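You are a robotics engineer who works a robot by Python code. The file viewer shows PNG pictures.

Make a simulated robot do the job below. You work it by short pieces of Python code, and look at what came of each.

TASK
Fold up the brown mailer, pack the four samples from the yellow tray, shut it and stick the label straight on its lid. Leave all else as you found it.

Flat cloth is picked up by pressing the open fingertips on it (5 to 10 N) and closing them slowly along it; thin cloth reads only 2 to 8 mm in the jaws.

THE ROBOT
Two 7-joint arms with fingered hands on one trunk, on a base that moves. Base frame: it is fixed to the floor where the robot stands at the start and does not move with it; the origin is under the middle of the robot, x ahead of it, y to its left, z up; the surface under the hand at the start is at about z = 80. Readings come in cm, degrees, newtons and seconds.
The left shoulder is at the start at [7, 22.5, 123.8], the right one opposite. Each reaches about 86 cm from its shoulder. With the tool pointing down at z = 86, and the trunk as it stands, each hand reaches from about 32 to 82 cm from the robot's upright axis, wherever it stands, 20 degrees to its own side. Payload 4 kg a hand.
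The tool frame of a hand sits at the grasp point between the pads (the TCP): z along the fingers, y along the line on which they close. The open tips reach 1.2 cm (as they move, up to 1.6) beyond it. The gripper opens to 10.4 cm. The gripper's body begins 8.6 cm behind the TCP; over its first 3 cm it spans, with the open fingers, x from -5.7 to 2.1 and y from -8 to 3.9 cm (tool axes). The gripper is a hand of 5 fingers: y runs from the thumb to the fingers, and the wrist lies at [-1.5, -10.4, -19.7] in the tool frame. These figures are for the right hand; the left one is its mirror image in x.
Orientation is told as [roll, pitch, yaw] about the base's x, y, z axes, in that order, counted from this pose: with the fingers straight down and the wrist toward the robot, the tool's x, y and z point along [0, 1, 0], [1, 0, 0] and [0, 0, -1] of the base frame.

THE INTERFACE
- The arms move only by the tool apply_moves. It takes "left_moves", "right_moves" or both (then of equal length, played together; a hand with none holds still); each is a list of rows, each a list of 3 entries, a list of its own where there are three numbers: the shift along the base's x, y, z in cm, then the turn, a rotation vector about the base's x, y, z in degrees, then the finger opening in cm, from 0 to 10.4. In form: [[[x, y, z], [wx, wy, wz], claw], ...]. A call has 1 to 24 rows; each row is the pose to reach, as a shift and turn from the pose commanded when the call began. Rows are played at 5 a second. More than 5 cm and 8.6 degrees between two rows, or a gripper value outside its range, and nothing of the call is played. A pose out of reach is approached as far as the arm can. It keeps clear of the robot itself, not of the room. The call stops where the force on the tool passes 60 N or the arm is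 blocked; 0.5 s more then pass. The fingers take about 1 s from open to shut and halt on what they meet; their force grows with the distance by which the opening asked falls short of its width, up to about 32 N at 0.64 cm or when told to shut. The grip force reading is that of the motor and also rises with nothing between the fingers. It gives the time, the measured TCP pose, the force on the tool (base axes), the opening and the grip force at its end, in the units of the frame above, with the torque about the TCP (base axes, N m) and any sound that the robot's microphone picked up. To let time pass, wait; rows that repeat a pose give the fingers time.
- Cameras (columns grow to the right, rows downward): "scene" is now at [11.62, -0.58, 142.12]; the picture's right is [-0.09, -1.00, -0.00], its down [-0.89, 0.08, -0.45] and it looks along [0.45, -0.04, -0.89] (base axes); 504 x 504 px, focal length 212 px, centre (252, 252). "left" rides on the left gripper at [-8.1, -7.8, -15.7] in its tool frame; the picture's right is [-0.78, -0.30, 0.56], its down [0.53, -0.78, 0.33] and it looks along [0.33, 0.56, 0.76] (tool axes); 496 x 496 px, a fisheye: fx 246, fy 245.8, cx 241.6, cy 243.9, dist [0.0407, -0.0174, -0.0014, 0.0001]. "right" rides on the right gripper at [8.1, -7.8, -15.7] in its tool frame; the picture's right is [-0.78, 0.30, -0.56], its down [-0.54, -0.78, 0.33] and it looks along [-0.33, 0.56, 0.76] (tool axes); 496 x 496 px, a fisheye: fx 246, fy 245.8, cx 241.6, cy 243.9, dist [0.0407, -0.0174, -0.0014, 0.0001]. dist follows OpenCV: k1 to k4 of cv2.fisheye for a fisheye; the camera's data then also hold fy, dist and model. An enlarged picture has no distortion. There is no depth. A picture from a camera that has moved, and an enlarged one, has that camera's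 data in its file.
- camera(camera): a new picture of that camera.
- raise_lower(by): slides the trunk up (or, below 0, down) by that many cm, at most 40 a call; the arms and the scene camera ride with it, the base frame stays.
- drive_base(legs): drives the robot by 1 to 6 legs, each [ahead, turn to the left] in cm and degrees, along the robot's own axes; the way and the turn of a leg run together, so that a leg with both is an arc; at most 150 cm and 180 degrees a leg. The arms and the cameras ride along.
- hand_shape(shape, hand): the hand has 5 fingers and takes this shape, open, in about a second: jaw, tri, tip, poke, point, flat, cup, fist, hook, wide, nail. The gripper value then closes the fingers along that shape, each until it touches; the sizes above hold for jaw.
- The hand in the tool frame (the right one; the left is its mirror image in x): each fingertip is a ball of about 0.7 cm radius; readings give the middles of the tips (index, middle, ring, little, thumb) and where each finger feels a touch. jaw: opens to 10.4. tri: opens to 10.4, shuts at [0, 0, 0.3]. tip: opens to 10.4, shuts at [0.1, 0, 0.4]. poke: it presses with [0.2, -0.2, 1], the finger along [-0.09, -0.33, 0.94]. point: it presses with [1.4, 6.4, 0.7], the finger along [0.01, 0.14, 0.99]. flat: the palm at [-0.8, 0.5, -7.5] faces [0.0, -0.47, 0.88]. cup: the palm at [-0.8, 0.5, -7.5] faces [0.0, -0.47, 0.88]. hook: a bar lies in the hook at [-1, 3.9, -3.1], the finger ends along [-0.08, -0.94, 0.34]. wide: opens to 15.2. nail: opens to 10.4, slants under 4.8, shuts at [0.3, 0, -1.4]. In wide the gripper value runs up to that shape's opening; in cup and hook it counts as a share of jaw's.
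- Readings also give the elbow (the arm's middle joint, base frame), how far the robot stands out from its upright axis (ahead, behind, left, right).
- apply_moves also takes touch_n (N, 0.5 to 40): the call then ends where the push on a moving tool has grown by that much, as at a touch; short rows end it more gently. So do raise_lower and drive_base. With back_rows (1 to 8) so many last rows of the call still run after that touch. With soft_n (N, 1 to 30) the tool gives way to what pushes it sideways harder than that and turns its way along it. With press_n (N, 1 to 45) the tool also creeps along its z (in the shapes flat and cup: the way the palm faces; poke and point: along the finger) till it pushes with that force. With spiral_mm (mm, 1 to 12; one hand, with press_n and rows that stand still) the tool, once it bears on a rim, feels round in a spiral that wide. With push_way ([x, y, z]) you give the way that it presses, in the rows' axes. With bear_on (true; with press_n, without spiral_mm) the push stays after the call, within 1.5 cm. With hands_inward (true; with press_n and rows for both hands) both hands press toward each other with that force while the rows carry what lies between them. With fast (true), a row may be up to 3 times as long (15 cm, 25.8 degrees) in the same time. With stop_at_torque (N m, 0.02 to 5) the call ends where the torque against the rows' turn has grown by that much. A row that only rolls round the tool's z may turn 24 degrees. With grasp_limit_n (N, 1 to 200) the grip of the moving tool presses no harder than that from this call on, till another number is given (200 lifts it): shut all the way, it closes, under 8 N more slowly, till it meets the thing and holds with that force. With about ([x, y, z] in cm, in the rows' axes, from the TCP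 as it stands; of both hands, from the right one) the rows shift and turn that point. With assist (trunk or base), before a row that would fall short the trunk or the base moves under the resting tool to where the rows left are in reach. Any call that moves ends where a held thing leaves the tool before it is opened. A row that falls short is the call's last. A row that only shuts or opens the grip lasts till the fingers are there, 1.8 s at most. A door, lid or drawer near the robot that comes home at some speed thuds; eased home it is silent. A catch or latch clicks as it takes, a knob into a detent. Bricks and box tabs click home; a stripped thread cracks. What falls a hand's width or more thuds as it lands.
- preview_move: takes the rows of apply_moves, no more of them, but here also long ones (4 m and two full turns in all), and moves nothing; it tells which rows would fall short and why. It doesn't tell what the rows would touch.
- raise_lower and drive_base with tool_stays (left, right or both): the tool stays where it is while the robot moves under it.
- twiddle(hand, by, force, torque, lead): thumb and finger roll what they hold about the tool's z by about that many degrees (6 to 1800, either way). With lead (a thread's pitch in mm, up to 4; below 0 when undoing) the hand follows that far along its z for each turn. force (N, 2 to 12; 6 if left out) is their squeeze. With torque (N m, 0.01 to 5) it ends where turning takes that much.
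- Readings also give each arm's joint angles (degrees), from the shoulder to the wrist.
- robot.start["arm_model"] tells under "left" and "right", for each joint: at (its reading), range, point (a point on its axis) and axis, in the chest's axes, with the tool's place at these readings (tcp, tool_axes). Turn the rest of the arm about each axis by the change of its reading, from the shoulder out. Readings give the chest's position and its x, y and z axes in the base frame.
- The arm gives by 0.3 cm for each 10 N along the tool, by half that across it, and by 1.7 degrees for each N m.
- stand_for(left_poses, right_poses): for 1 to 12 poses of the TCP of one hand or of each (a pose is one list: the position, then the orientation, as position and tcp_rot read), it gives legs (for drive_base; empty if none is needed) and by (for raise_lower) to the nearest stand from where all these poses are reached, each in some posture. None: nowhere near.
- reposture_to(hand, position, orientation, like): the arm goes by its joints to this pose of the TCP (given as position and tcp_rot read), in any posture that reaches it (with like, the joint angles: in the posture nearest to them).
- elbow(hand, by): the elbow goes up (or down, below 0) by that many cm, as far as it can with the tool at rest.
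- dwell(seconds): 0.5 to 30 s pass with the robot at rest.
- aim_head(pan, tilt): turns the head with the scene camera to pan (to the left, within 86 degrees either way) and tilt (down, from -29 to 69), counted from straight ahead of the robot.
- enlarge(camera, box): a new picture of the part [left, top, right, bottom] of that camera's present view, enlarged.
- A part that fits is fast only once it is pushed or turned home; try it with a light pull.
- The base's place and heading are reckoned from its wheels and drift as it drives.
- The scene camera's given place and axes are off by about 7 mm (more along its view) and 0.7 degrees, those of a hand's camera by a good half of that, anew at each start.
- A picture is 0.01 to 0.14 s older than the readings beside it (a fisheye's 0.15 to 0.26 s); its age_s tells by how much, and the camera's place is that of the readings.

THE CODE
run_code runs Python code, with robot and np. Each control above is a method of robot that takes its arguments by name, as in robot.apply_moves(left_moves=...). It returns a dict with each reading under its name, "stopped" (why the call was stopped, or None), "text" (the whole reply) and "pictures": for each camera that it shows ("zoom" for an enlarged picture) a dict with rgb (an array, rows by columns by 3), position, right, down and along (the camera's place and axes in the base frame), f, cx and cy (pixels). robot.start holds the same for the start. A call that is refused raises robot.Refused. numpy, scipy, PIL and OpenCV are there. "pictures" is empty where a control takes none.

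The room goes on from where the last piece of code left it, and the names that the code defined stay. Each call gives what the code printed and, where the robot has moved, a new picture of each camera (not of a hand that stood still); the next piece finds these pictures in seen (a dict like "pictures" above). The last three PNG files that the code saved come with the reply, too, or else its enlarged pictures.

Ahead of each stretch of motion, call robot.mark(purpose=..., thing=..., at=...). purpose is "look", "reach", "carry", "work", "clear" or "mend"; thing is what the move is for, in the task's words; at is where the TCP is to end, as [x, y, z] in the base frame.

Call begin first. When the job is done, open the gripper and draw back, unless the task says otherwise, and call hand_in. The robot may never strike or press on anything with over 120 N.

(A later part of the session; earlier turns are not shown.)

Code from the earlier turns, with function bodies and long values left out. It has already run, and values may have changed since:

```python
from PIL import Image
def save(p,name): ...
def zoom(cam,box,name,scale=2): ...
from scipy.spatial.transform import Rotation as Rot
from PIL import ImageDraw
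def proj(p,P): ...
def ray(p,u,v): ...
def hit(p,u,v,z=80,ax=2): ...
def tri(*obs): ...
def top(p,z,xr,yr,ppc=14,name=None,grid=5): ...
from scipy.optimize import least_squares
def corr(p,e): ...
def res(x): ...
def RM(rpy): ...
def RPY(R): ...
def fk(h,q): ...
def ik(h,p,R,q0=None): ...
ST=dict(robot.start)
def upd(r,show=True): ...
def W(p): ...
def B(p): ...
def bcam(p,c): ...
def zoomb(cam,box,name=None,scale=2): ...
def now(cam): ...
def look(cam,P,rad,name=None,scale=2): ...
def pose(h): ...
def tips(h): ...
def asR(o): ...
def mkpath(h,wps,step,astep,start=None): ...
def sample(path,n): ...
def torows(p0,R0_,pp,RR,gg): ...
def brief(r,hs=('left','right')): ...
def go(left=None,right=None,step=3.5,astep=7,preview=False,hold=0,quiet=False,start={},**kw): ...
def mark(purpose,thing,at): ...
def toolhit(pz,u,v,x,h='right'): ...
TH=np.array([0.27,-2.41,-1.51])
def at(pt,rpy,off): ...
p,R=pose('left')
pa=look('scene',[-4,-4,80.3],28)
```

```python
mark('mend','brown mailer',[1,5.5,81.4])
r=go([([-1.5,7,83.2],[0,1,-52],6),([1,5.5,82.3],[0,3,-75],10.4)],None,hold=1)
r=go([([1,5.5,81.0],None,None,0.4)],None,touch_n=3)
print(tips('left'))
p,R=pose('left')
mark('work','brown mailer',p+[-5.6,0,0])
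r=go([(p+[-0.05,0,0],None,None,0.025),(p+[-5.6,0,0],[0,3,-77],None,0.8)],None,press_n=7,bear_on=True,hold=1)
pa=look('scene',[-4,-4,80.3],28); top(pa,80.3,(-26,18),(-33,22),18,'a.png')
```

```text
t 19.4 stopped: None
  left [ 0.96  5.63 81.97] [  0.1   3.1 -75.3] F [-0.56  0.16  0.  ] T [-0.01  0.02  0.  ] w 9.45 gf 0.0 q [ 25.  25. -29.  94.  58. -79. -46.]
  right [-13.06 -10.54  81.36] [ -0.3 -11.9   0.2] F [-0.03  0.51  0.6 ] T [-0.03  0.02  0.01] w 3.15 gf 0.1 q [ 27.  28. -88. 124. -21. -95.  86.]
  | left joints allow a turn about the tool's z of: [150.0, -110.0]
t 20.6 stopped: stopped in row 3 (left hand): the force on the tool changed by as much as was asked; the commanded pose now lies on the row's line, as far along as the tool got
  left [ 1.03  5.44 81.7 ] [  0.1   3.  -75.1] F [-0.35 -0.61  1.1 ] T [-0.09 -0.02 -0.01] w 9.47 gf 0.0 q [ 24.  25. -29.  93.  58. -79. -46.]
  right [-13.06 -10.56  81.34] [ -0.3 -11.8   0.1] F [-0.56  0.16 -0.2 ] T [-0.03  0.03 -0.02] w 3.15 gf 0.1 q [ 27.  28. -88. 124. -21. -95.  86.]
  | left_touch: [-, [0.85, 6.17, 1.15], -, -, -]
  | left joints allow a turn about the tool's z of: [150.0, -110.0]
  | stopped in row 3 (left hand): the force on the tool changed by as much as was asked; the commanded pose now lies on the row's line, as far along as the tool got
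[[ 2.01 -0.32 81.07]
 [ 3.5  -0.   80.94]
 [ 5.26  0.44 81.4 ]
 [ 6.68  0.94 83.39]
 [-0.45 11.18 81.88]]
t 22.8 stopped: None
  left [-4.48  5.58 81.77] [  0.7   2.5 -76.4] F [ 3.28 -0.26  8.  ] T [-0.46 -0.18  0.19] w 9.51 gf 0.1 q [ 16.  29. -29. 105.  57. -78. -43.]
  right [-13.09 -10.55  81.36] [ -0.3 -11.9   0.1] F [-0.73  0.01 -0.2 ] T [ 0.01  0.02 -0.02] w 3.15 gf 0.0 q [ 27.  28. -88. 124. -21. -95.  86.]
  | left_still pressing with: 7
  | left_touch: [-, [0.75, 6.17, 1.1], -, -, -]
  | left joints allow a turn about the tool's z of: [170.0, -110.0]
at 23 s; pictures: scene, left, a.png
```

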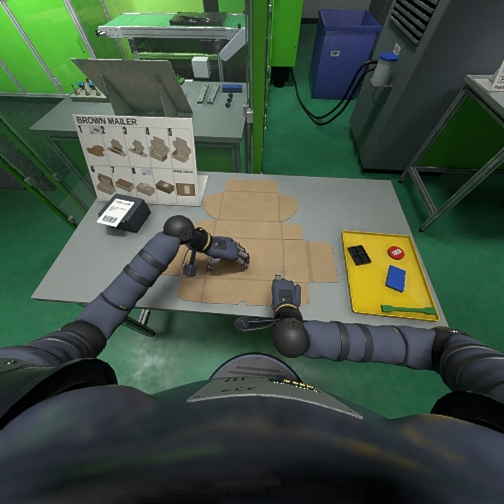

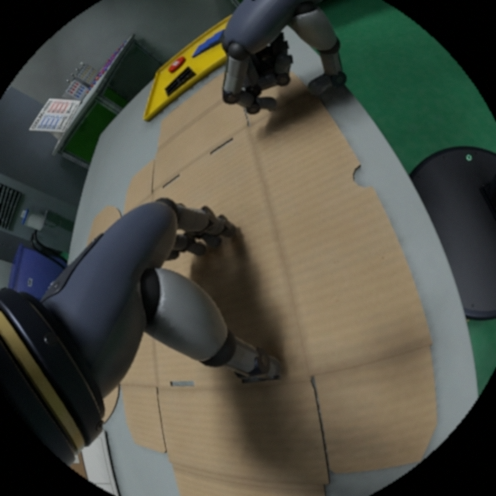

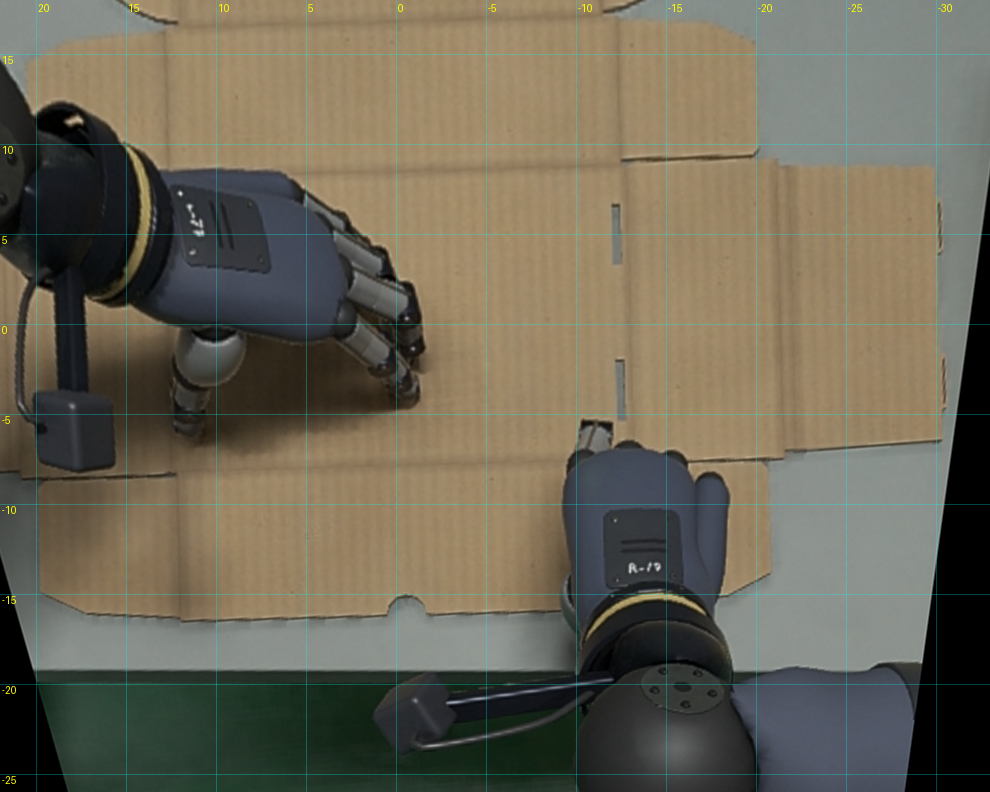

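```python
mark('mend','brown mailer',[-1.2,9.9,80])
r=go([([-3.8,6.2,83.0],None,None,1.0),([-1.2,9.9,83.0],[0,5,-80],None,2)],None,quiet=True)
r=upd(robot.hand_shape(shape='flat',hand='left'),False); brief(r)
print(ST['left_fingertips']); print(tips('left'))
```

```text
t 25.1 stopped: None
  left [-1.23 10.05 82.56] [ -0.7   5.9 -80.7] F [ 0.33  0.3  -0.5 ] T [-0.04 -0.01  0.02] w 0.0 gf 0.1 q [ 24.  31. -29.  97.  63. -83. -50.]
  right [-13.05 -10.55  81.34] [ -0.3 -11.8   0.1] F [ 0.12 -0.07  0.  ] T [0. 0. 0.] w 3.15 gf 0.0 q [ 27.  28. -88. 124. -21. -95.  86.]
[[-1.13, 9.55, -2.2], [0.99, 10.19, -1.56], [3.11, 9.55, -2.03], [5.34, 7.1, -3.02], [-4.69, 5.27, -4.52]]
[[-0.75  0.27 83.78]
 [ 1.43  0.05 83.05]
 [ 3.43  0.98 83.56]
 [ 5.27  3.65 84.77]
 [-4.88  3.66 86.57]]
at 25 s; pictures: scene, left
```

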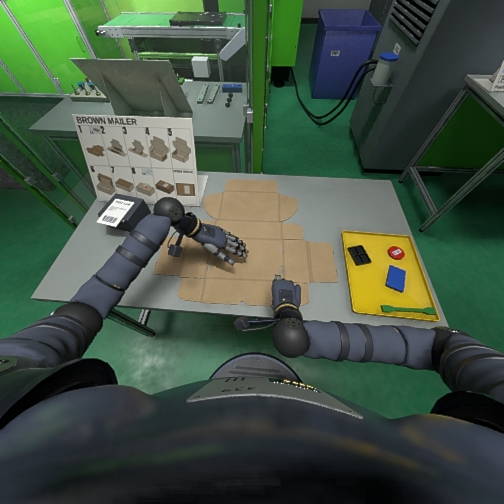

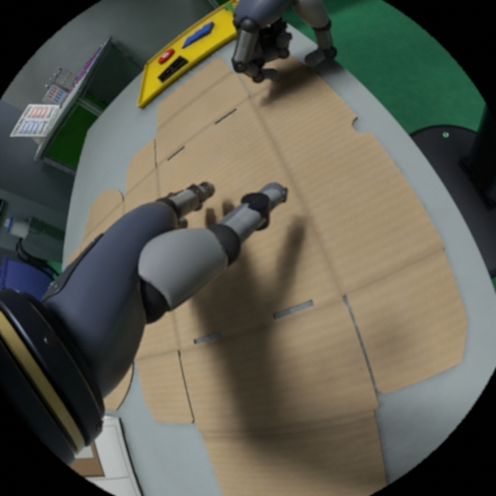

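```python
p,R=pose('left')
r=go([(p+[0,0,-2.4],[0,-3,-80],None,1.0),(p+[0,0,-3.8],[0,-3,-80],None,0.4)],None,touch_n=2.5)
print(tips('left'))
p,R=pose('left')
mark('work','brown mailer',p+[-5.6,0,0])
r=go([(p+[-0.05,0,0],None,None,0.025),(p+[-5.6,0,0],None,None,0.8)],None,press_n=6,push_way=[0,0,-1],bear_on=True,hold=1)
print(tips('left'))
pa=look('scene',[-4,-4,80.3],28); top(pa,80.3,(-26,18),(-33,22),18,'a.png')
```

```text
t 27.1 stopped: None
  left [-1.39  9.96 78.66] [  0.1  -3.  -79.9] F [ 0.39  0.1  -0.2 ] T [-0.01 -0.03  0.03] w 0.0 gf 0.1 q [ 18.  31. -25.  91.  69. -74. -61.]
  right [-13.05 -10.55  81.34] [ -0.3 -11.8   0.1] F [-0.68 -0.18 -0.2 ] T [-0.02  0.04 -0.01] w 3.15 gf 0.1 q [ 27.  28. -88. 124. -21. -95.  86.]
  | left joints allow a turn about the tool's z of: [140.0, -110.0]
[[-0.96  0.4  81.68]
 [ 1.45 -0.13 81.24]
 [ 3.55  1.03 81.54]
 [ 5.32  3.64 82.85]
 [-4.46  4.05 83.68]]
t 29.4 stopped: None
  left [-6.63  9.92 77.75] [  0.3  -4.  -79.4] F [2.38 1.15 5.3 ] T [-0.58 -0.11  0.21] w 0.0 gf 0.0 q [  7.  34. -23. 101.  69. -70. -59.]
  right [-13.08 -10.55  81.35] [ -0.3 -11.9   0.1] F [-0.44  0.5  -0.3 ] T [ 0.05 -0.02 -0.02] w 3.15 gf 0.0 q [ 27.  28. -88. 124. -21. -95.  86.]
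  | left_still pressing with: 6
  | left_touch: [-, [1.2, 10.82, -1.71], -, -, -]
  | left joints allow a turn about the tool's z of: [160.0, -100.0]
[[-6.1   0.39 80.89]
 [-3.57 -0.38 80.75]
 [-1.64  1.08 80.81]
 [ 0.1   3.73 82.09]
 [-9.69  4.06 82.84]]
at 29 s; pictures: scene, left, a.png
```

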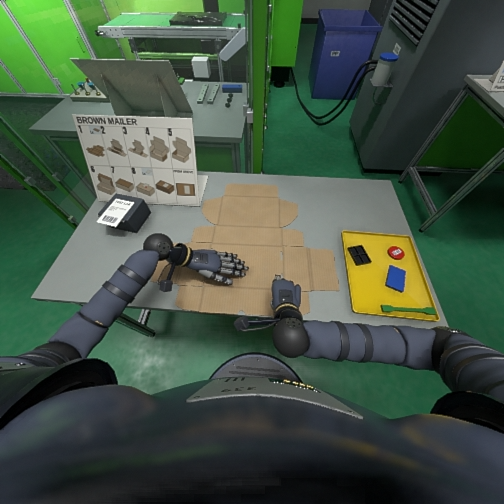

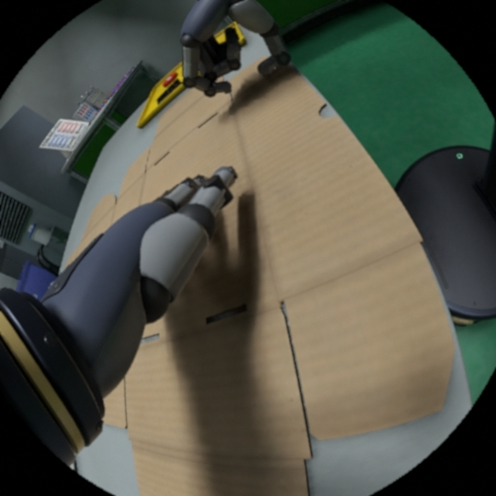

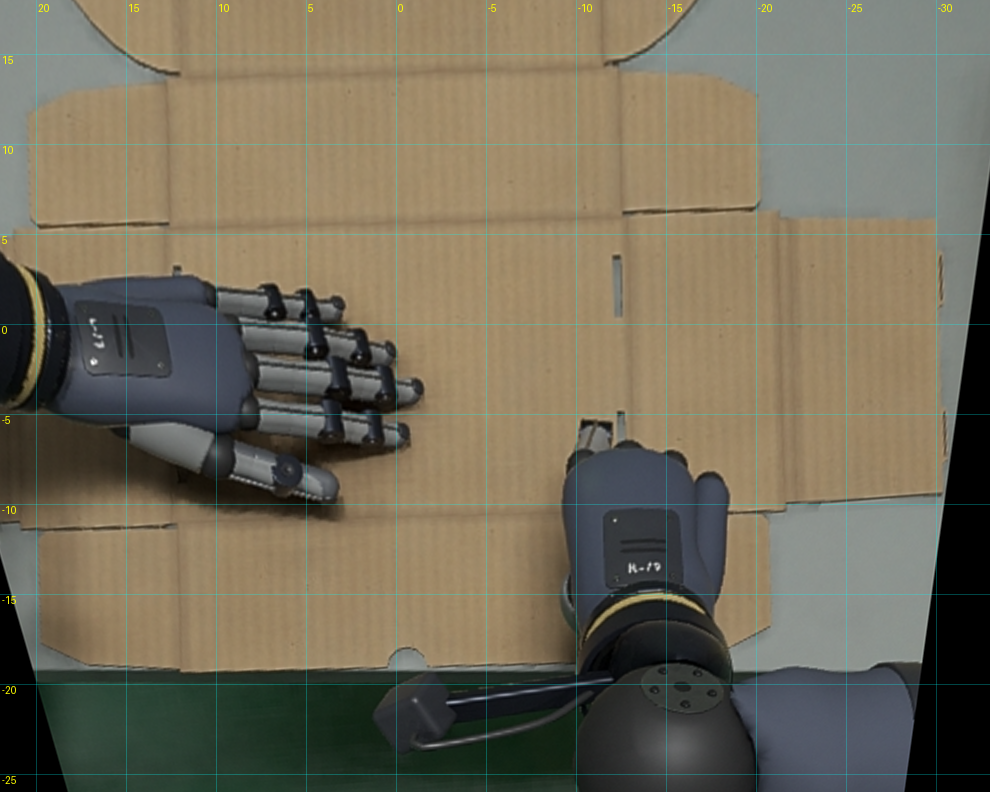

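```python
p,R=pose('left')
Rz=lambda a: Rot.from_euler('z',a,degrees=True).as_matrix()
Ry=lambda a: Rot.from_euler('y',a,degrees=True).as_matrix()
Rx=lambda a: Rot.from_euler('x',a,degrees=True).as_matrix()
c=tips('left')[1]
mark('work','brown mailer',p+[-2.5,0,0])
r=go([(c+Rz(-2.5)@(p-c)+[-3.0,0,0],Rz(-2.5)@R,None,0.8)],None,press_n=6,push_way=[0,0,-1],hold=1)
pa=look('scene',[-4,-4,80.3],28); top(pa,80.3,(-26,18),(-33,22),18,'a.png')
```

```text
t 30.7 stopped: None
  left [-9.23  9.8  78.  ] [  0.2  -4.6 -81.7] F [2.39 0.74 7.  ] T [-0.81 -0.14  0.32] w 0.0 gf 0.0 q [  4.  37. -22. 105.  70. -70. -61.]
  right [-13.07 -10.55  81.35] [ -0.3 -11.9   0.1] F [-0.87 -0.23 -0.2 ] T [-0.02 -0.05 -0.02] w 3.15 gf 0.2 q [ 27.  28. -88. 124. -21. -95.  86.]
  | left_touch: [-, [1.19, 10.56, -1.51], -, -, -]
  | left joints allow a turn about the tool's z of: [190.0, -100.0]
at 31 s; pictures: scene, left, a.png
```

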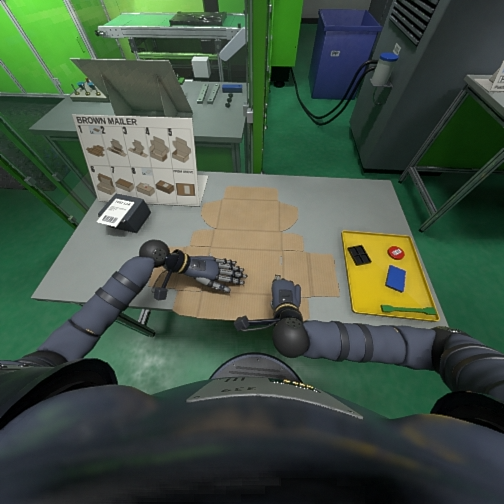

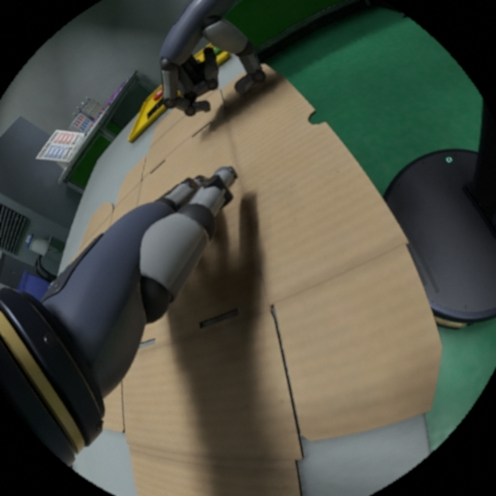

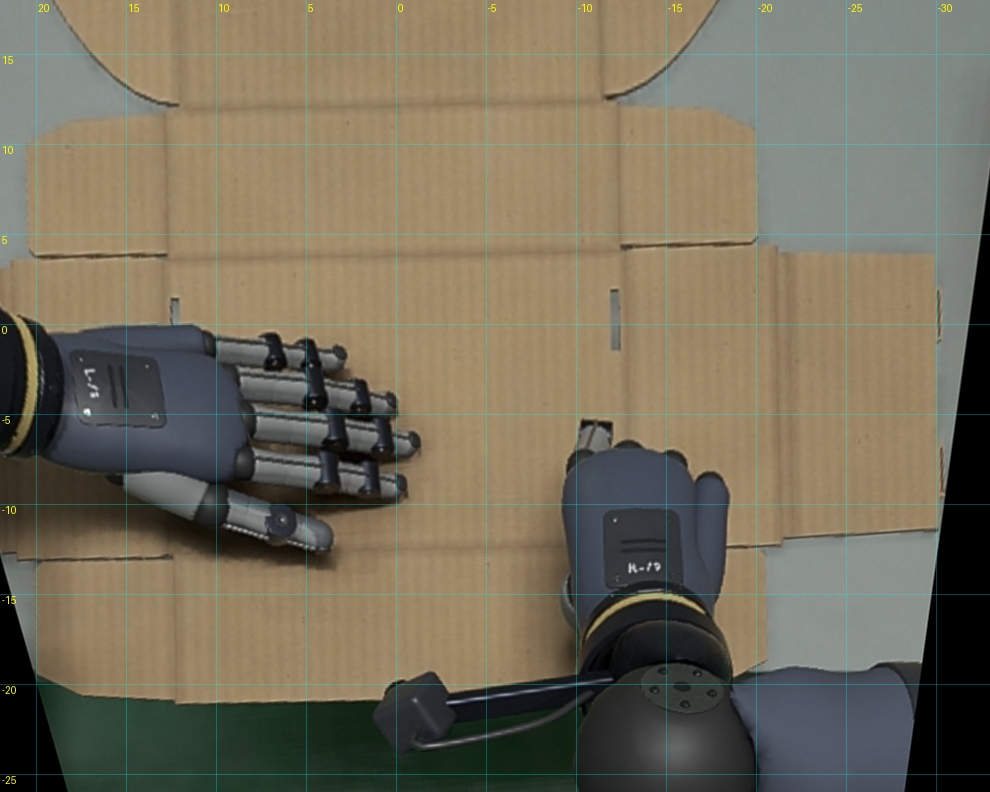

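```python
p,R=pose('left')
o=[0,-25,1.5]
mark('reach','brown mailer',at([-20.15,-10,79.1],o,TH))
RL=RM([0,0,-85]); MID=np.array([0.99,10.19,-1.56])
pl=at([-1.8,-1,81.1],RL,MID)
r=go([(p+[0.3,0,1.5],None),(pl+[-0.5,0,1.2],RL),(pl,RL)],[(at([-21.5,-10,82.6],[0,-18,1],TH),[0,-18,1]),(at([-22.6,-10,80.6],o,TH),o),(at([-22.0,-10,79.1],o,TH),o),(at([-20.15,-10,79.1],o,TH),o,None,1.0)],step=2,hold=1)
r=robot.apply_moves(left_moves=[[[0,0,0],[0,0,0],10.4]]*5,press_n=8,push_way=[0,0,-1],bear_on=True); upd(r,False); brief(r)
print(tips('left')); print(tips('right'))
look('right',tips('right')[4],5,'a.png');
```

```text
t 32.7 stopped: None
  left [-3.91  9.44 79.14] [ -0.3   1.3 -85.8] F [0.26 0.59 1.6 ] T [-0.1  -0.04 -0.03] w 0.0 gf 0.1 q [ 18.  32. -28.  96.  68. -78. -60.]
  right [-17.35 -10.15  78.9 ] [  0.2 -25.2   1.5] F [-1.26 -0.33  2.4 ] T [-0.02 -0.07  0.01] w 3.24 gf 0.2 q [  22.   28. -101.  118.  -46.  -96.   96.]
  | left_touch: [-, [1.02, 10.78, -1.38], -, -, -]
  | right_touch: [[0.56, 1.94, -0.78], -, -, -, -]
  | left joints allow a turn about the tool's z of: [150.0, -120.0]
  | right joints allow a turn about the tool's z of: [90.0, -140.0]
t 34.2 stopped: None
  left [-3.99  9.4  78.58] [ -0.3   0.7 -85.8] F [0.41 0.42 1.8 ] T [-0.21  0.01 -0.07] w 0.0 gf 0.0 q [ 17.  32. -28.  95.  68. -77. -61.]
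  right [-17.35 -10.15  78.94] [  0.2 -25.3   1.4] F [-1.49  0.95  3.9 ] T [ 0.04 -0.08  0.03] w 3.21 gf 0.0 q [  22.   28. -101.  118.  -46.  -96.   96.]
  | left_mean force: [-0.16, 0.97, 4.73]
  | left_still pressing with: 8
  | left_touch: [-, [1.11, 10.84, -1.79], [3.34, 9.81, -1.78], -, -]
  | right_mean force: [-0.6, 0.15, 3.35]
  | right_touch: [[0.64, 2.02, -0.61], -, -, -, -]
  | left joints allow a turn about the tool's z of: [150.0, -120.0]
[[-4.46 -0.29 80.98]
 [-2.2  -1.28 80.82]
 [ 0.03 -0.15 80.8 ]
 [ 2.08  2.18 82.25]
 [-7.6   3.52 83.27]]
[[-15.88  -9.97  81.19]
 [-19.73 -11.13  83.02]
 [-20.25 -12.76  83.59]
 [-20.57 -13.82  84.23]
 [-20.19  -9.97  79.25]]
at 34 s; pictures: scene, right, left, a.png
```

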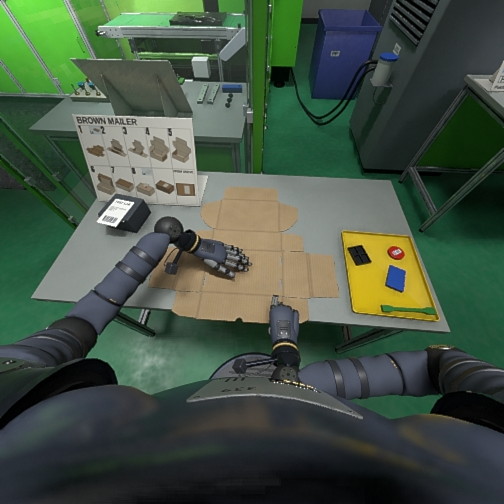

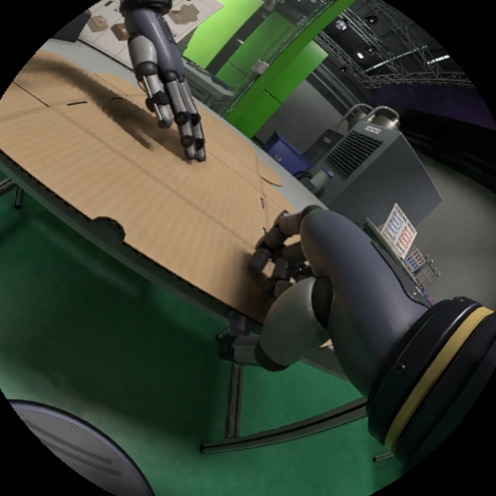

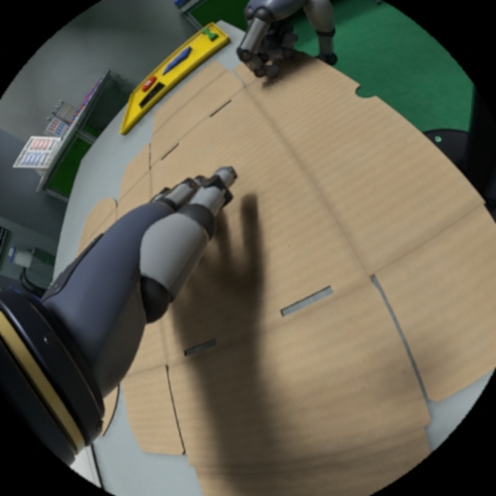

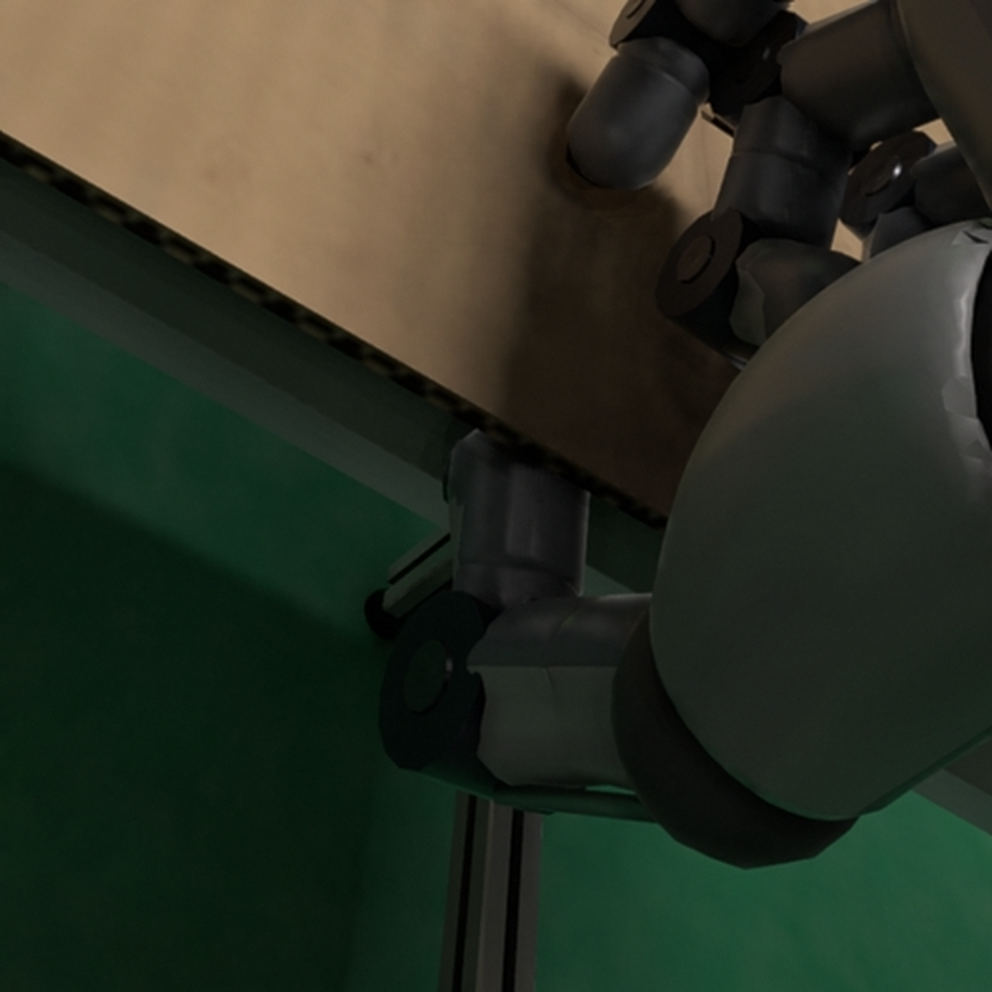

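```python
def fw(th,r=7.2,uh=-12.3,v=-10):
    t=np.radians(th); c=np.array([uh,v,80.1])+r*np.array([-np.cos(t),0,np.sin(t)])+0.8*np.array([-np.sin(t),0,-np.cos(t)])
    o=[0,min(-25+25*th/90,0),1.5]; return (at(c,o,TH),o)
mark('work','brown mailer',fw(55)[0])
r=go(None,[fw(5,7.8)+(None,0.7),fw(12,7.5)+(None,0.8),fw(22,7.2),fw(35),fw(45),fw(55)],step=1.2,hold=3)
look('right',tips('right')[4],8,'a.png');
```

```text
t 36.7 stopped: None
  left [-3.61  9.04 79.3 ] [  0.1  -1.  -84.9] F [ 4.73 -2.98 10.6 ] T [-1.04 -0.07  0.43] w 9.6 gf 0.1 q [ 17.  32. -28.  96.  69. -76. -61.]
  right [-14.57 -10.31  84.1 ] [-0.4 -9.7  1.7] F [-3.97 -0.23 -4.1 ] T [-0.05 -0.19 -0.02] w 3.31 gf 0.0 q [  28.   28.  -87.  130.  -17. -100.   82.]
  | left_mean force: [3.25, -2.38, 10.96]
  | left_still pressing with: 8
  | left_touch: [[-1.25, 9.62, -2.0], [1.12, 10.71, -1.62], -, -, -]
  | right_mean force: [-5.12, 0.47, -3.36]
  | right_touch: [-, -, -, -, [0.23, -2.07, -1.94]]
  | right joints allow a turn about the tool's z of: [60.0, -110.0]
at 37 s; pictures: scene, right, left, a.png
```

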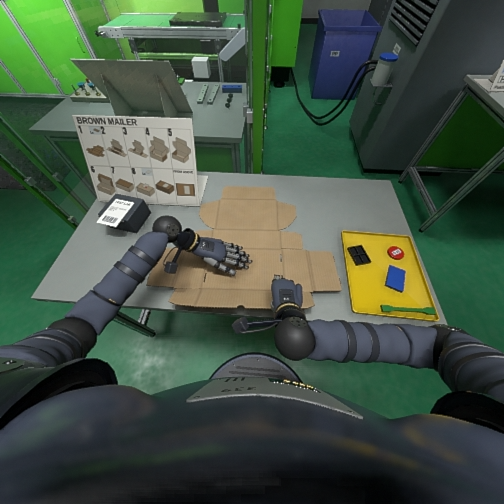

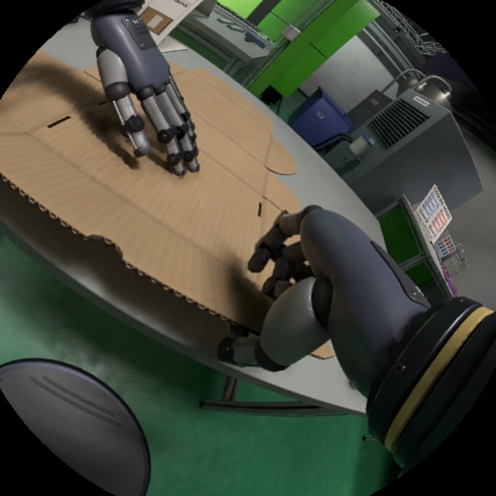

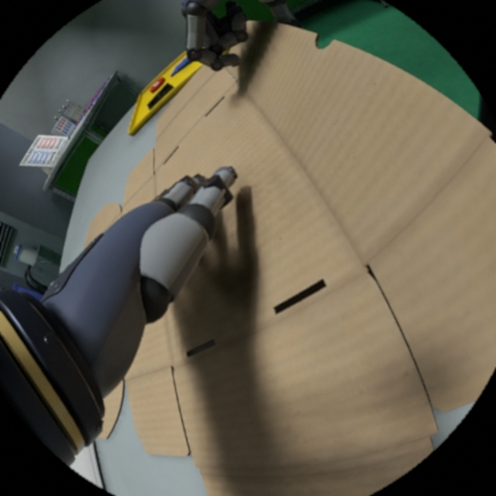

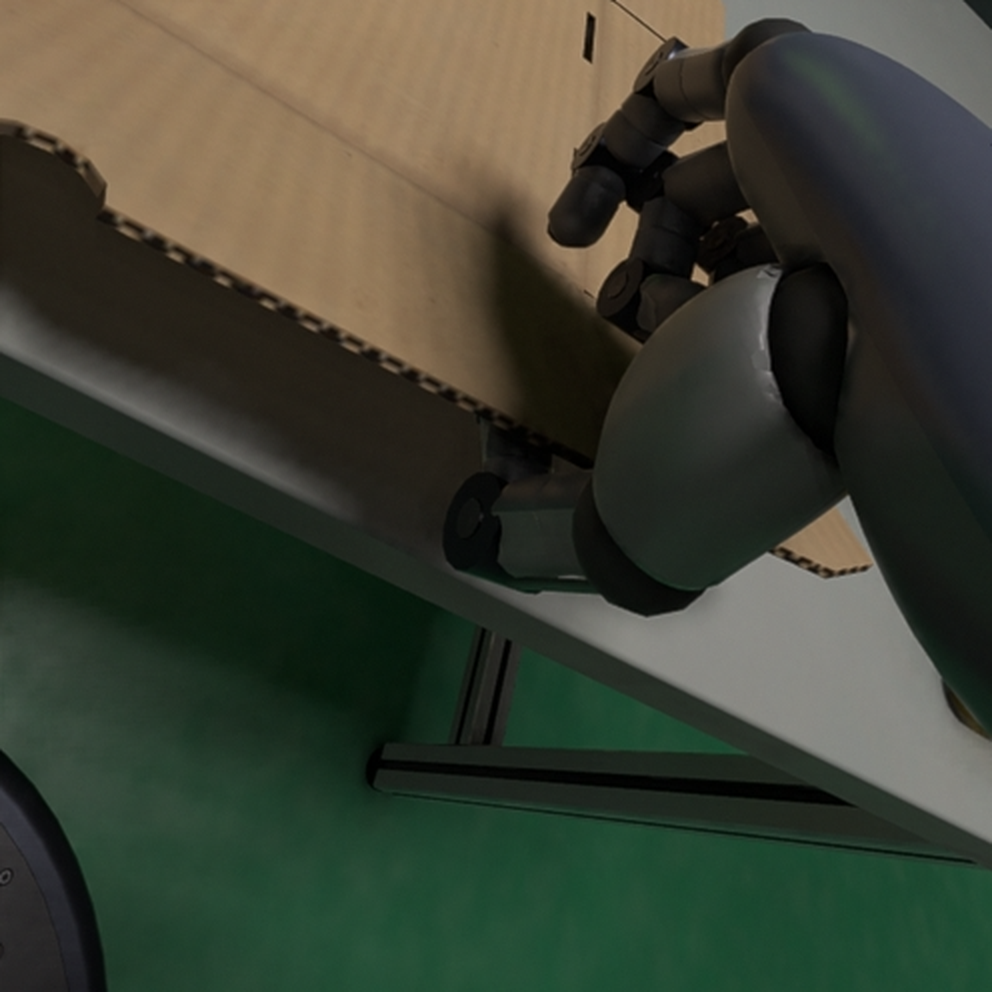

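```python
def Tm(R=np.eye(3),t=(0,0,0)):
    M=np.eye(4); M[:3,:3]=R; M[:3,3]=t; return M
def hinge(pt,ax,a):
    R=Rot.from_rotvec(np.array(ax,float)*np.radians(a)).as_matrix(); pt=np.array(pt,float); return Tm(R,pt-R@pt)
HA,HB,HE,HW,LD=8.2,12.85,12.6,8.3,16.15
def panels(s):
    g=lambda k:s.get(k,0.)
    M={'floor':Tm(Rot.from_euler('xyz',[g('roll'),g('pitch'),g('yaw')],degrees=True).as_matrix(),(g('x'),g('y'),80.1+g('z')))}
    M['front']=M['floor']@hinge((-HA,0,0),(0,1,0),g('front'))
    M['back']=M['floor']@hinge((HA,0,0),(0,-1,0),g('back'))
    M['lid']=M['back']@hinge((HA+HW,0,0),(0,-1,0),g('lid'))
    M['tuck']=M['lid']@hinge((HA+HW+LD,0,0),(0,-1,0),g('tuck'))
    for n,k in(('L',1),('R',-1)):
        M['fe'+n]=M['front']@hinge((0,k*HE,0),(k,0,0),g('fe'+n))
        M['be'+n]=M['back']@hinge((0,k*HE,0),(k,0,0),g('be'+n))
        M['wing'+n]=M['lid']@hinge((0,k*11.8,0),(k,0,0),g('wing'+n))
        M['side'+n]=M['floor']@hinge((0,k*HB,0),(k,0,0),g('side'+n))
        M['sp'+n]=M['side'+n]@hinge((0,k*21.25,0),(k,0,0),g('sp'+n))
        M['in'+n]=M['sp'+n]@hinge((0,k*21.9,0),(k,0,0),g('in'+n))
    return M
OUT={'floor':[(-HA,-HB),(-HA,HB),(HA,HB),(HA,-HB)],'front':[(-HA,-HE),(-16.5,-HE),(-16.5,-1.1),(-15.4,0),(-16.5,1.1),(-16.5,HE),(-HA,HE)],'back':[(HA,-HE),(16.5,-HE),(16.5,HE),(HA,HE)],
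'lid':[(16.5,-11.8),(32.65,-11.8),(32.65,11.8),(16.5,11.8)],'tuck':[(32.65,-11.4),(38.7,-11.2),(39.8,-10.5),(40.2,-9.4),(40.2,9.4),(39.8,10.5),(38.7,11.2),(32.65,11.4)]}
for n,k in(('L',1),('R',-1)):
    OUT['fe'+n]=[(-8.5,k*HE),(-8.5,k*19.9),(-8.87,k*20.22),(-14.68,k*20.22),(-15.95,k*17.75),(-16.3,k*HE)]
    OUT['be'+n]=[(-a,b) for a,b in OUT['fe'+n]]
    OUT['wing'+n]=[(16.7,k*11.8),(17.1,k*13.6),(18.3,k*15.4),(20.4,k*17.3),(23.4,k*19.1),(29.25,k*19.1),(32.2,k*11.8)]
    OUT['side'+n]=[(-8.28,k*HB),(-8.28,k*21.25),(8.28,k*21.25),(8.28,k*HB)]
    OUT['sp'+n]=[(-7.9,k*21.25),(-7.9,k*21.9),(7.9,k*21.9),(7.9,k*21.25)]
    OUT['in'+n]=[(-7.9,k*21.9),(-7.6,k*29.95),(-5.8,k*29.95),(-5.6,k*30.3),(-2.9,k*30.3),(-2.7,k*29.95),(2.7,k*29.95),(2.9,k*30.3),(5.6,k*30.3),(5.8,k*29.95),(7.6,k*29.95),(7.9,k*21.9)]
SL=[[(a*2.63,k*11.96),(a*6.01,k*11.96),(a*6.01,k*12.42),(a*2.63,k*12.42)] for a in(1,-1) for k in(1,-1)]
def pt(s,pan,a,b,c=0.): return (panels(s)[pan]@np.array([a,b,c,1.]))[:3]
def overlay(p,s,name,scale=2,only=None,extra=[]):
    im=Image.fromarray(np.asarray(p['rgb']).astype('uint8')); im=im.resize((im.width*scale,im.height*scale),Image.LANCZOS); D=ImageDraw.Draw(im,'RGBA'); M=panels(s)
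    for k,o in list(OUT.items())+[('floor',x) for x in SL]:
        if only and k not in only: continue
        o=np.array(o+o[:1],float); o=np.vstack([np.linspace(a,b,8) for a,b in zip(o[:-1],o[1:])])
        P=(np.c_[o,np.zeros(len(o)),np.ones(len(o))]@M[k].T)[:,:3]
        D.line([tuple(x) for x in proj(p,P)*scale],fill=(0,255,255,170),width=1)
    for P in extra:
        x,y=proj(p,P)*scale; D.ellipse([x-4,y-4,x+4,y+4],outline=(255,0,0,255))
    im.save(name)
def fit(s,free,obs,scale=2):
    def r(x):
        t=dict(s); t.update(zip(free,x)); return np.concatenate([(proj(p,pt(t,pan,a,b))-np.array([u,v])/scale)*np.linalg.norm(pt(t,pan,a,b)-p['position'])/p['f'] for p,pan,a,b,u,v in obs])
    q=least_squares(r,[s.get(k,0.) for k in free],loss='soft_l1',f_scale=0.15); t=dict(s); t.update({k:round(float(v),2) for k,v in zip(free,q.x)})
    print({k:t[k] for k in free},'res cm',np.linalg.norm(q.fun.reshape(-1,2),axis=1)); return t
BX={'x':-4.35,'y':0.1,'yaw':1.5,'front':45}
ps=look('scene',[-3,-3,81],30); overlay(ps,BX,'a.png')
pl=zoomb('left',[150,10,490,350]); overlay(pl,BX,'b.png')
pr=zoomb('right',[5,40,335,370]); overlay(pr,BX,'c.png')
```

```text
at 37 s; pictures: a.png, b.png, c.png
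```

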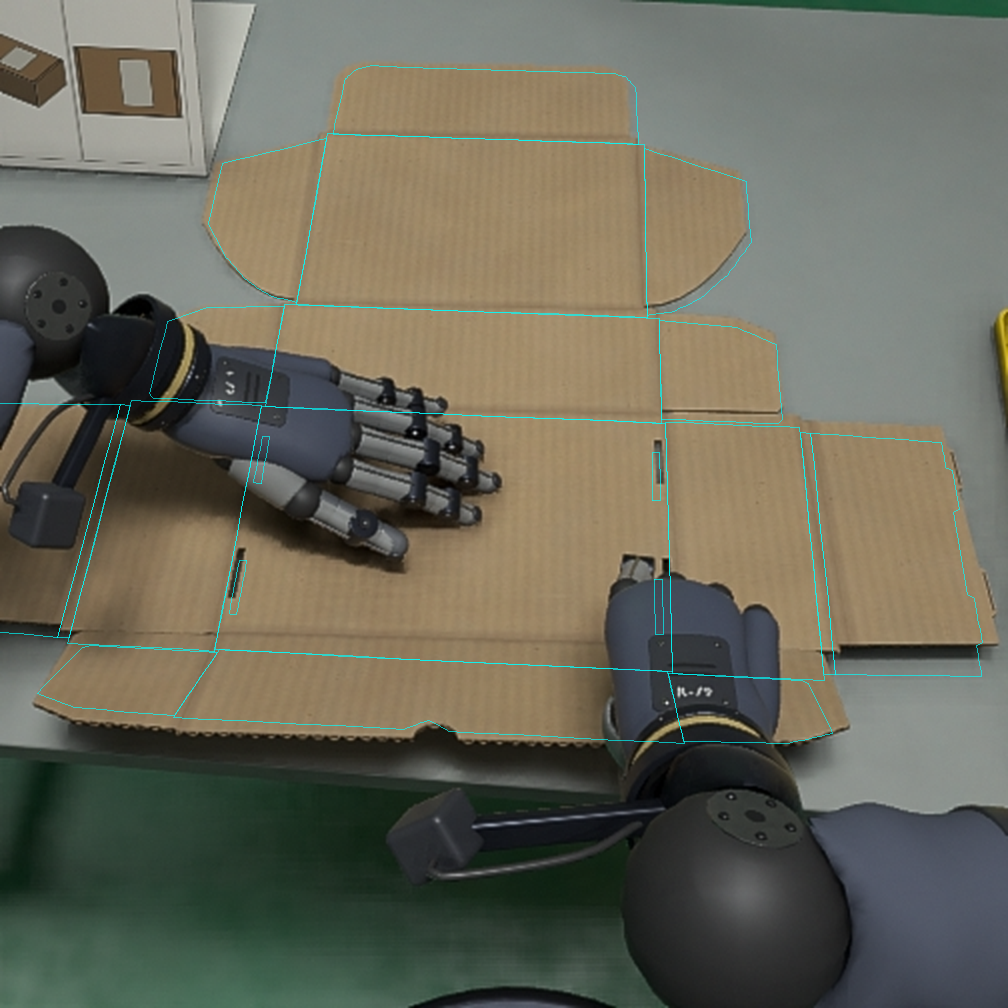

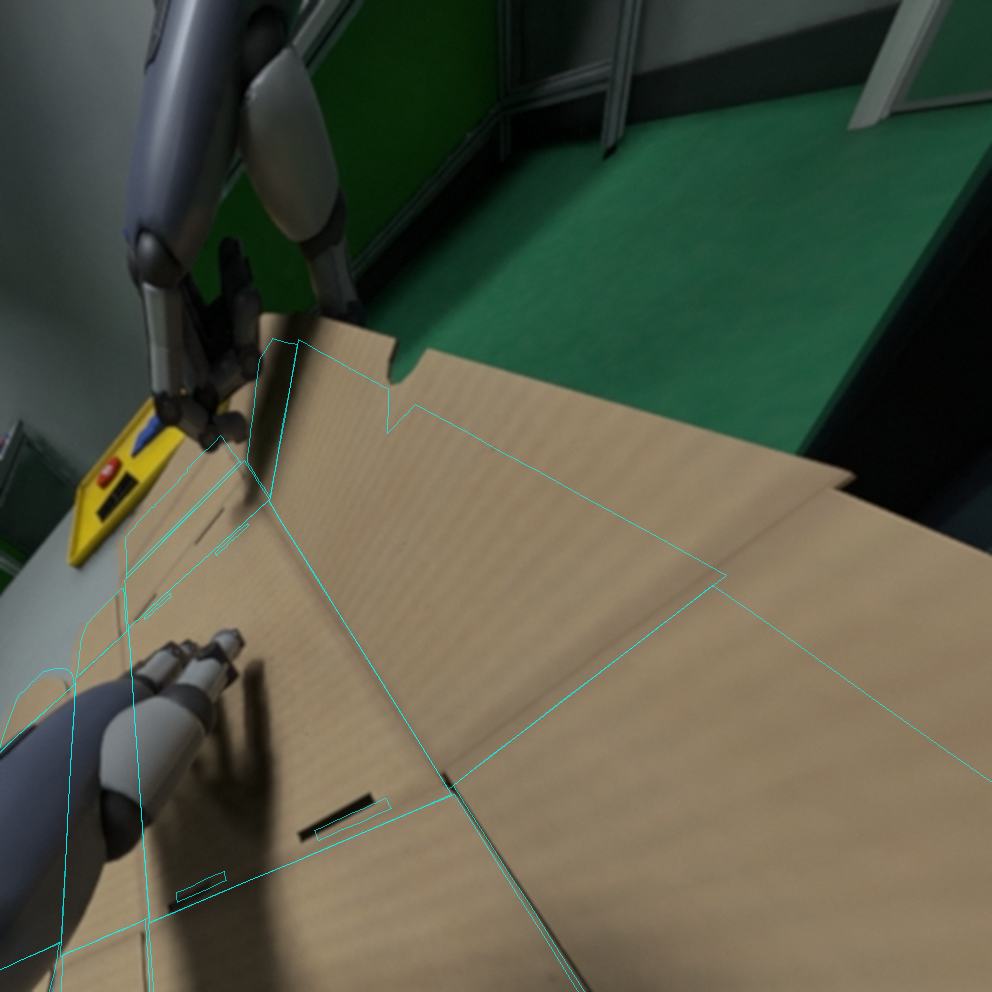

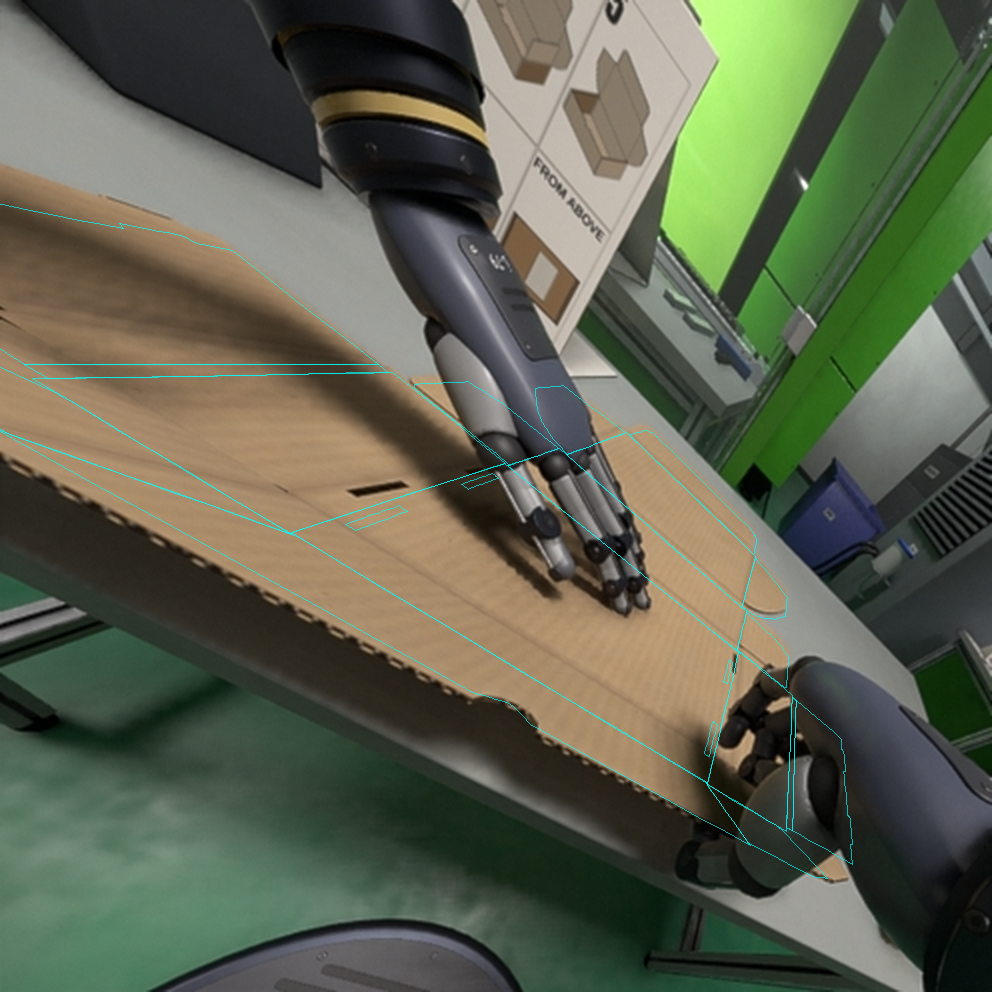

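```python
obs=[(ps,'front',-16.5,1.1,416,731),(ps,'front',-16.5,-1.1,456,738),(ps,'feL',-14.68,20.22,33,704),(ps,'feR',-14.68,-20.22,849,727),(ps,'inR',-7.6,-29.95,997,644),(ps,'inR',7.6,-29.95,941,428),
(ps,'floor',-2.63,12.2,241,548),(ps,'floor',-6,12.2,231,599),(ps,'floor',6,-12.2,658,440),(ps,'floor',2.63,-12.2,660,484),(ps,'back',8.5,-12.6,662,411),(ps,'lid',16.7,-11.8,647,304),(ps,'lid',16.7,11.8,297,300),(ps,'wingR',29.25,-19.1,745,176),(ps,'wingL',29.25,19.1,219,162),
(pl,'front',-16.5,12.6,854,472),(pl,'front',-16.5,1.1,428,348),(pl,'front',-16.5,-1.1,396,338),(pl,'floor',-8.4,12.6,445,773),(pl,'floor',-6,12.2,372,797),(pl,'floor',-2.63,12.2,301,837),
(pr,'front',-16.5,1.1,470,699),(pr,'front',-16.5,-1.1,539,733),(pr,'floor',-6,12.2,350,492),(pr,'floor',-2.63,12.2,406,484)]
B2=fit(BX,['x','y','z','roll','pitch','yaw','front','back'],obs)
print(pt(B2,'floor',-8.2,0),pt(B2,'floor',8.2,0),pt(B2,'front',-16.5,-10),tips('right')[4],tips('left'))
```

```text
{'x': -4.13, 'y': 0.02, 'z': 1.44, 'roll': -0.15, 'pitch': 6.72, 'yaw': 2.45, 'front': 26.65, 'back': 5.97} res cm [0.57 0.17 0.22 0.17 0.2  0.1  0.1  0.14 0.08 0.07 0.09 0.27 0.26 0.37 0.22 1.05 0.08 0.08 0.42 0.37 0.45 0.04 0.15 0.21 0.02]
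[-12.27  -0.33  82.5 ] [ 4.01  0.37 80.58] [-18.76 -10.61  87.09] [-17.33 -10.15  85.09] [[-3.96 -0.59 81.98]
 [-1.55 -1.5  81.5 ]
 [ 0.53 -0.39 81.84]
 [ 2.53  2.02 83.23]
 [-7.18  3.24 84.13]]
at 37 s; pictures: none, as the robot has not moved
```

```python
mark('work','brown mailer',pose('left')[0]+[0,0,-1.5])
r=robot.apply_moves(left_moves=[[[0,0,0],[0,0,0],10.4]]*7,press_n=17,push_way=[0,0,-1],bear_on=True); upd(r,False); brief(r)
print(tips('left'))
mark('work','brown mailer',fw(90)[0])
r=go(None,[fw(65,7.1,-12.1),fw(78,7.1,-12.1),fw(90,7.2,-12.1)],step=1.0,hold=3)
print(tips('left'),tips('right'))
BX.update(x=-4.15,y=0.0,yaw=2.3,front=90)
ps=look('scene',[-3,-3,81],30); overlay(ps,BX,'a.png')
pl=zoomb('left',[150,10,490,350]); overlay(pl,BX,'b.png')
```

```text
t 38.6 stopped: None
  left [-3.51  9.03 78.9 ] [  0.3  -1.7 -85. ] F [ 3.72 -0.77 15.  ] T [-1.52 -0.13  0.34] w 0.0 gf 0.1 q [ 17.  32. -27.  95.  70. -76. -62.]
  right [-14.41 -10.18  84.22] [-0.3 -9.9  1.6] F [-2.14  0.26 -5.6 ] T [-0.03 -0.12  0.01] w 3.18 gf 0.1 q [  28.   28.  -87.  130.  -18. -100.   83.]
  | left_mean force: [3.75, -2.27, 13.49]
  | left_still pressing with: 17
  | left_touch: [[-1.27, 9.6, -1.83], [0.97, 10.74, -1.59], -, -, -]
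  | right_mean force: [-3.08, 0.62, -4.45]
  | right_touch: [-, -, -, -, [0.14, -1.77, -1.87]]
  | left joints allow a turn about the tool's z of: [150.0, -120.0]
[[-3.85 -0.57 81.54]
 [-1.47 -1.45 81.34]
 [ 0.61 -0.38 81.57]
 [ 2.61  2.04 82.94]
 [-7.1   3.29 83.78]]
t 40.7 stopped: None
  left [-3.44  8.94 78.37] [  0.5  -2.  -85. ] F [ 3.45 -0.53 14.9 ] T [-1.58 -0.25  0.32] w 0.0 gf 0.0 q [ 17.  32. -28.  94.  70. -75. -63.]
  right [-10.7  -10.21  85.81] [ 0.  -0.1  1.4] F [-3.64  1.62 -1.5 ] T [-0.02 -0.1   0.01] w 3.2 gf 0.1 q [  34.   26.  -76.  127.    4. -100.   77.]
  | left_mean force: [2.78, -1.56, 13.89]
  | left_still pressing with: 17
  | left_touch: [-, [1.01, 10.64, -1.62], -, -, -]
  | right_mean force: [-3.21, 0.75, -2.2]
  | right_touch: [-, -, -, -, [0.1, -1.74, -1.69]]
  | right joints allow a turn about the tool's z of: [20.0, -270.0]
[[-3.72 -0.67 81.09]
 [-1.46 -1.49 80.82]
 [ 0.66 -0.45 81.1 ]
 [ 2.66  1.98 82.47]
 [-7.06  3.23 83.26]] [[ -8.41 -10.    87.22]
 [-11.11 -11.13  90.53]
 [-11.34 -12.74  91.29]
 [-11.36 -13.79  92.02]
 [-13.02 -10.14  87.36]]
at 41 s; pictures: scene, right, left, a.png, b.png
```

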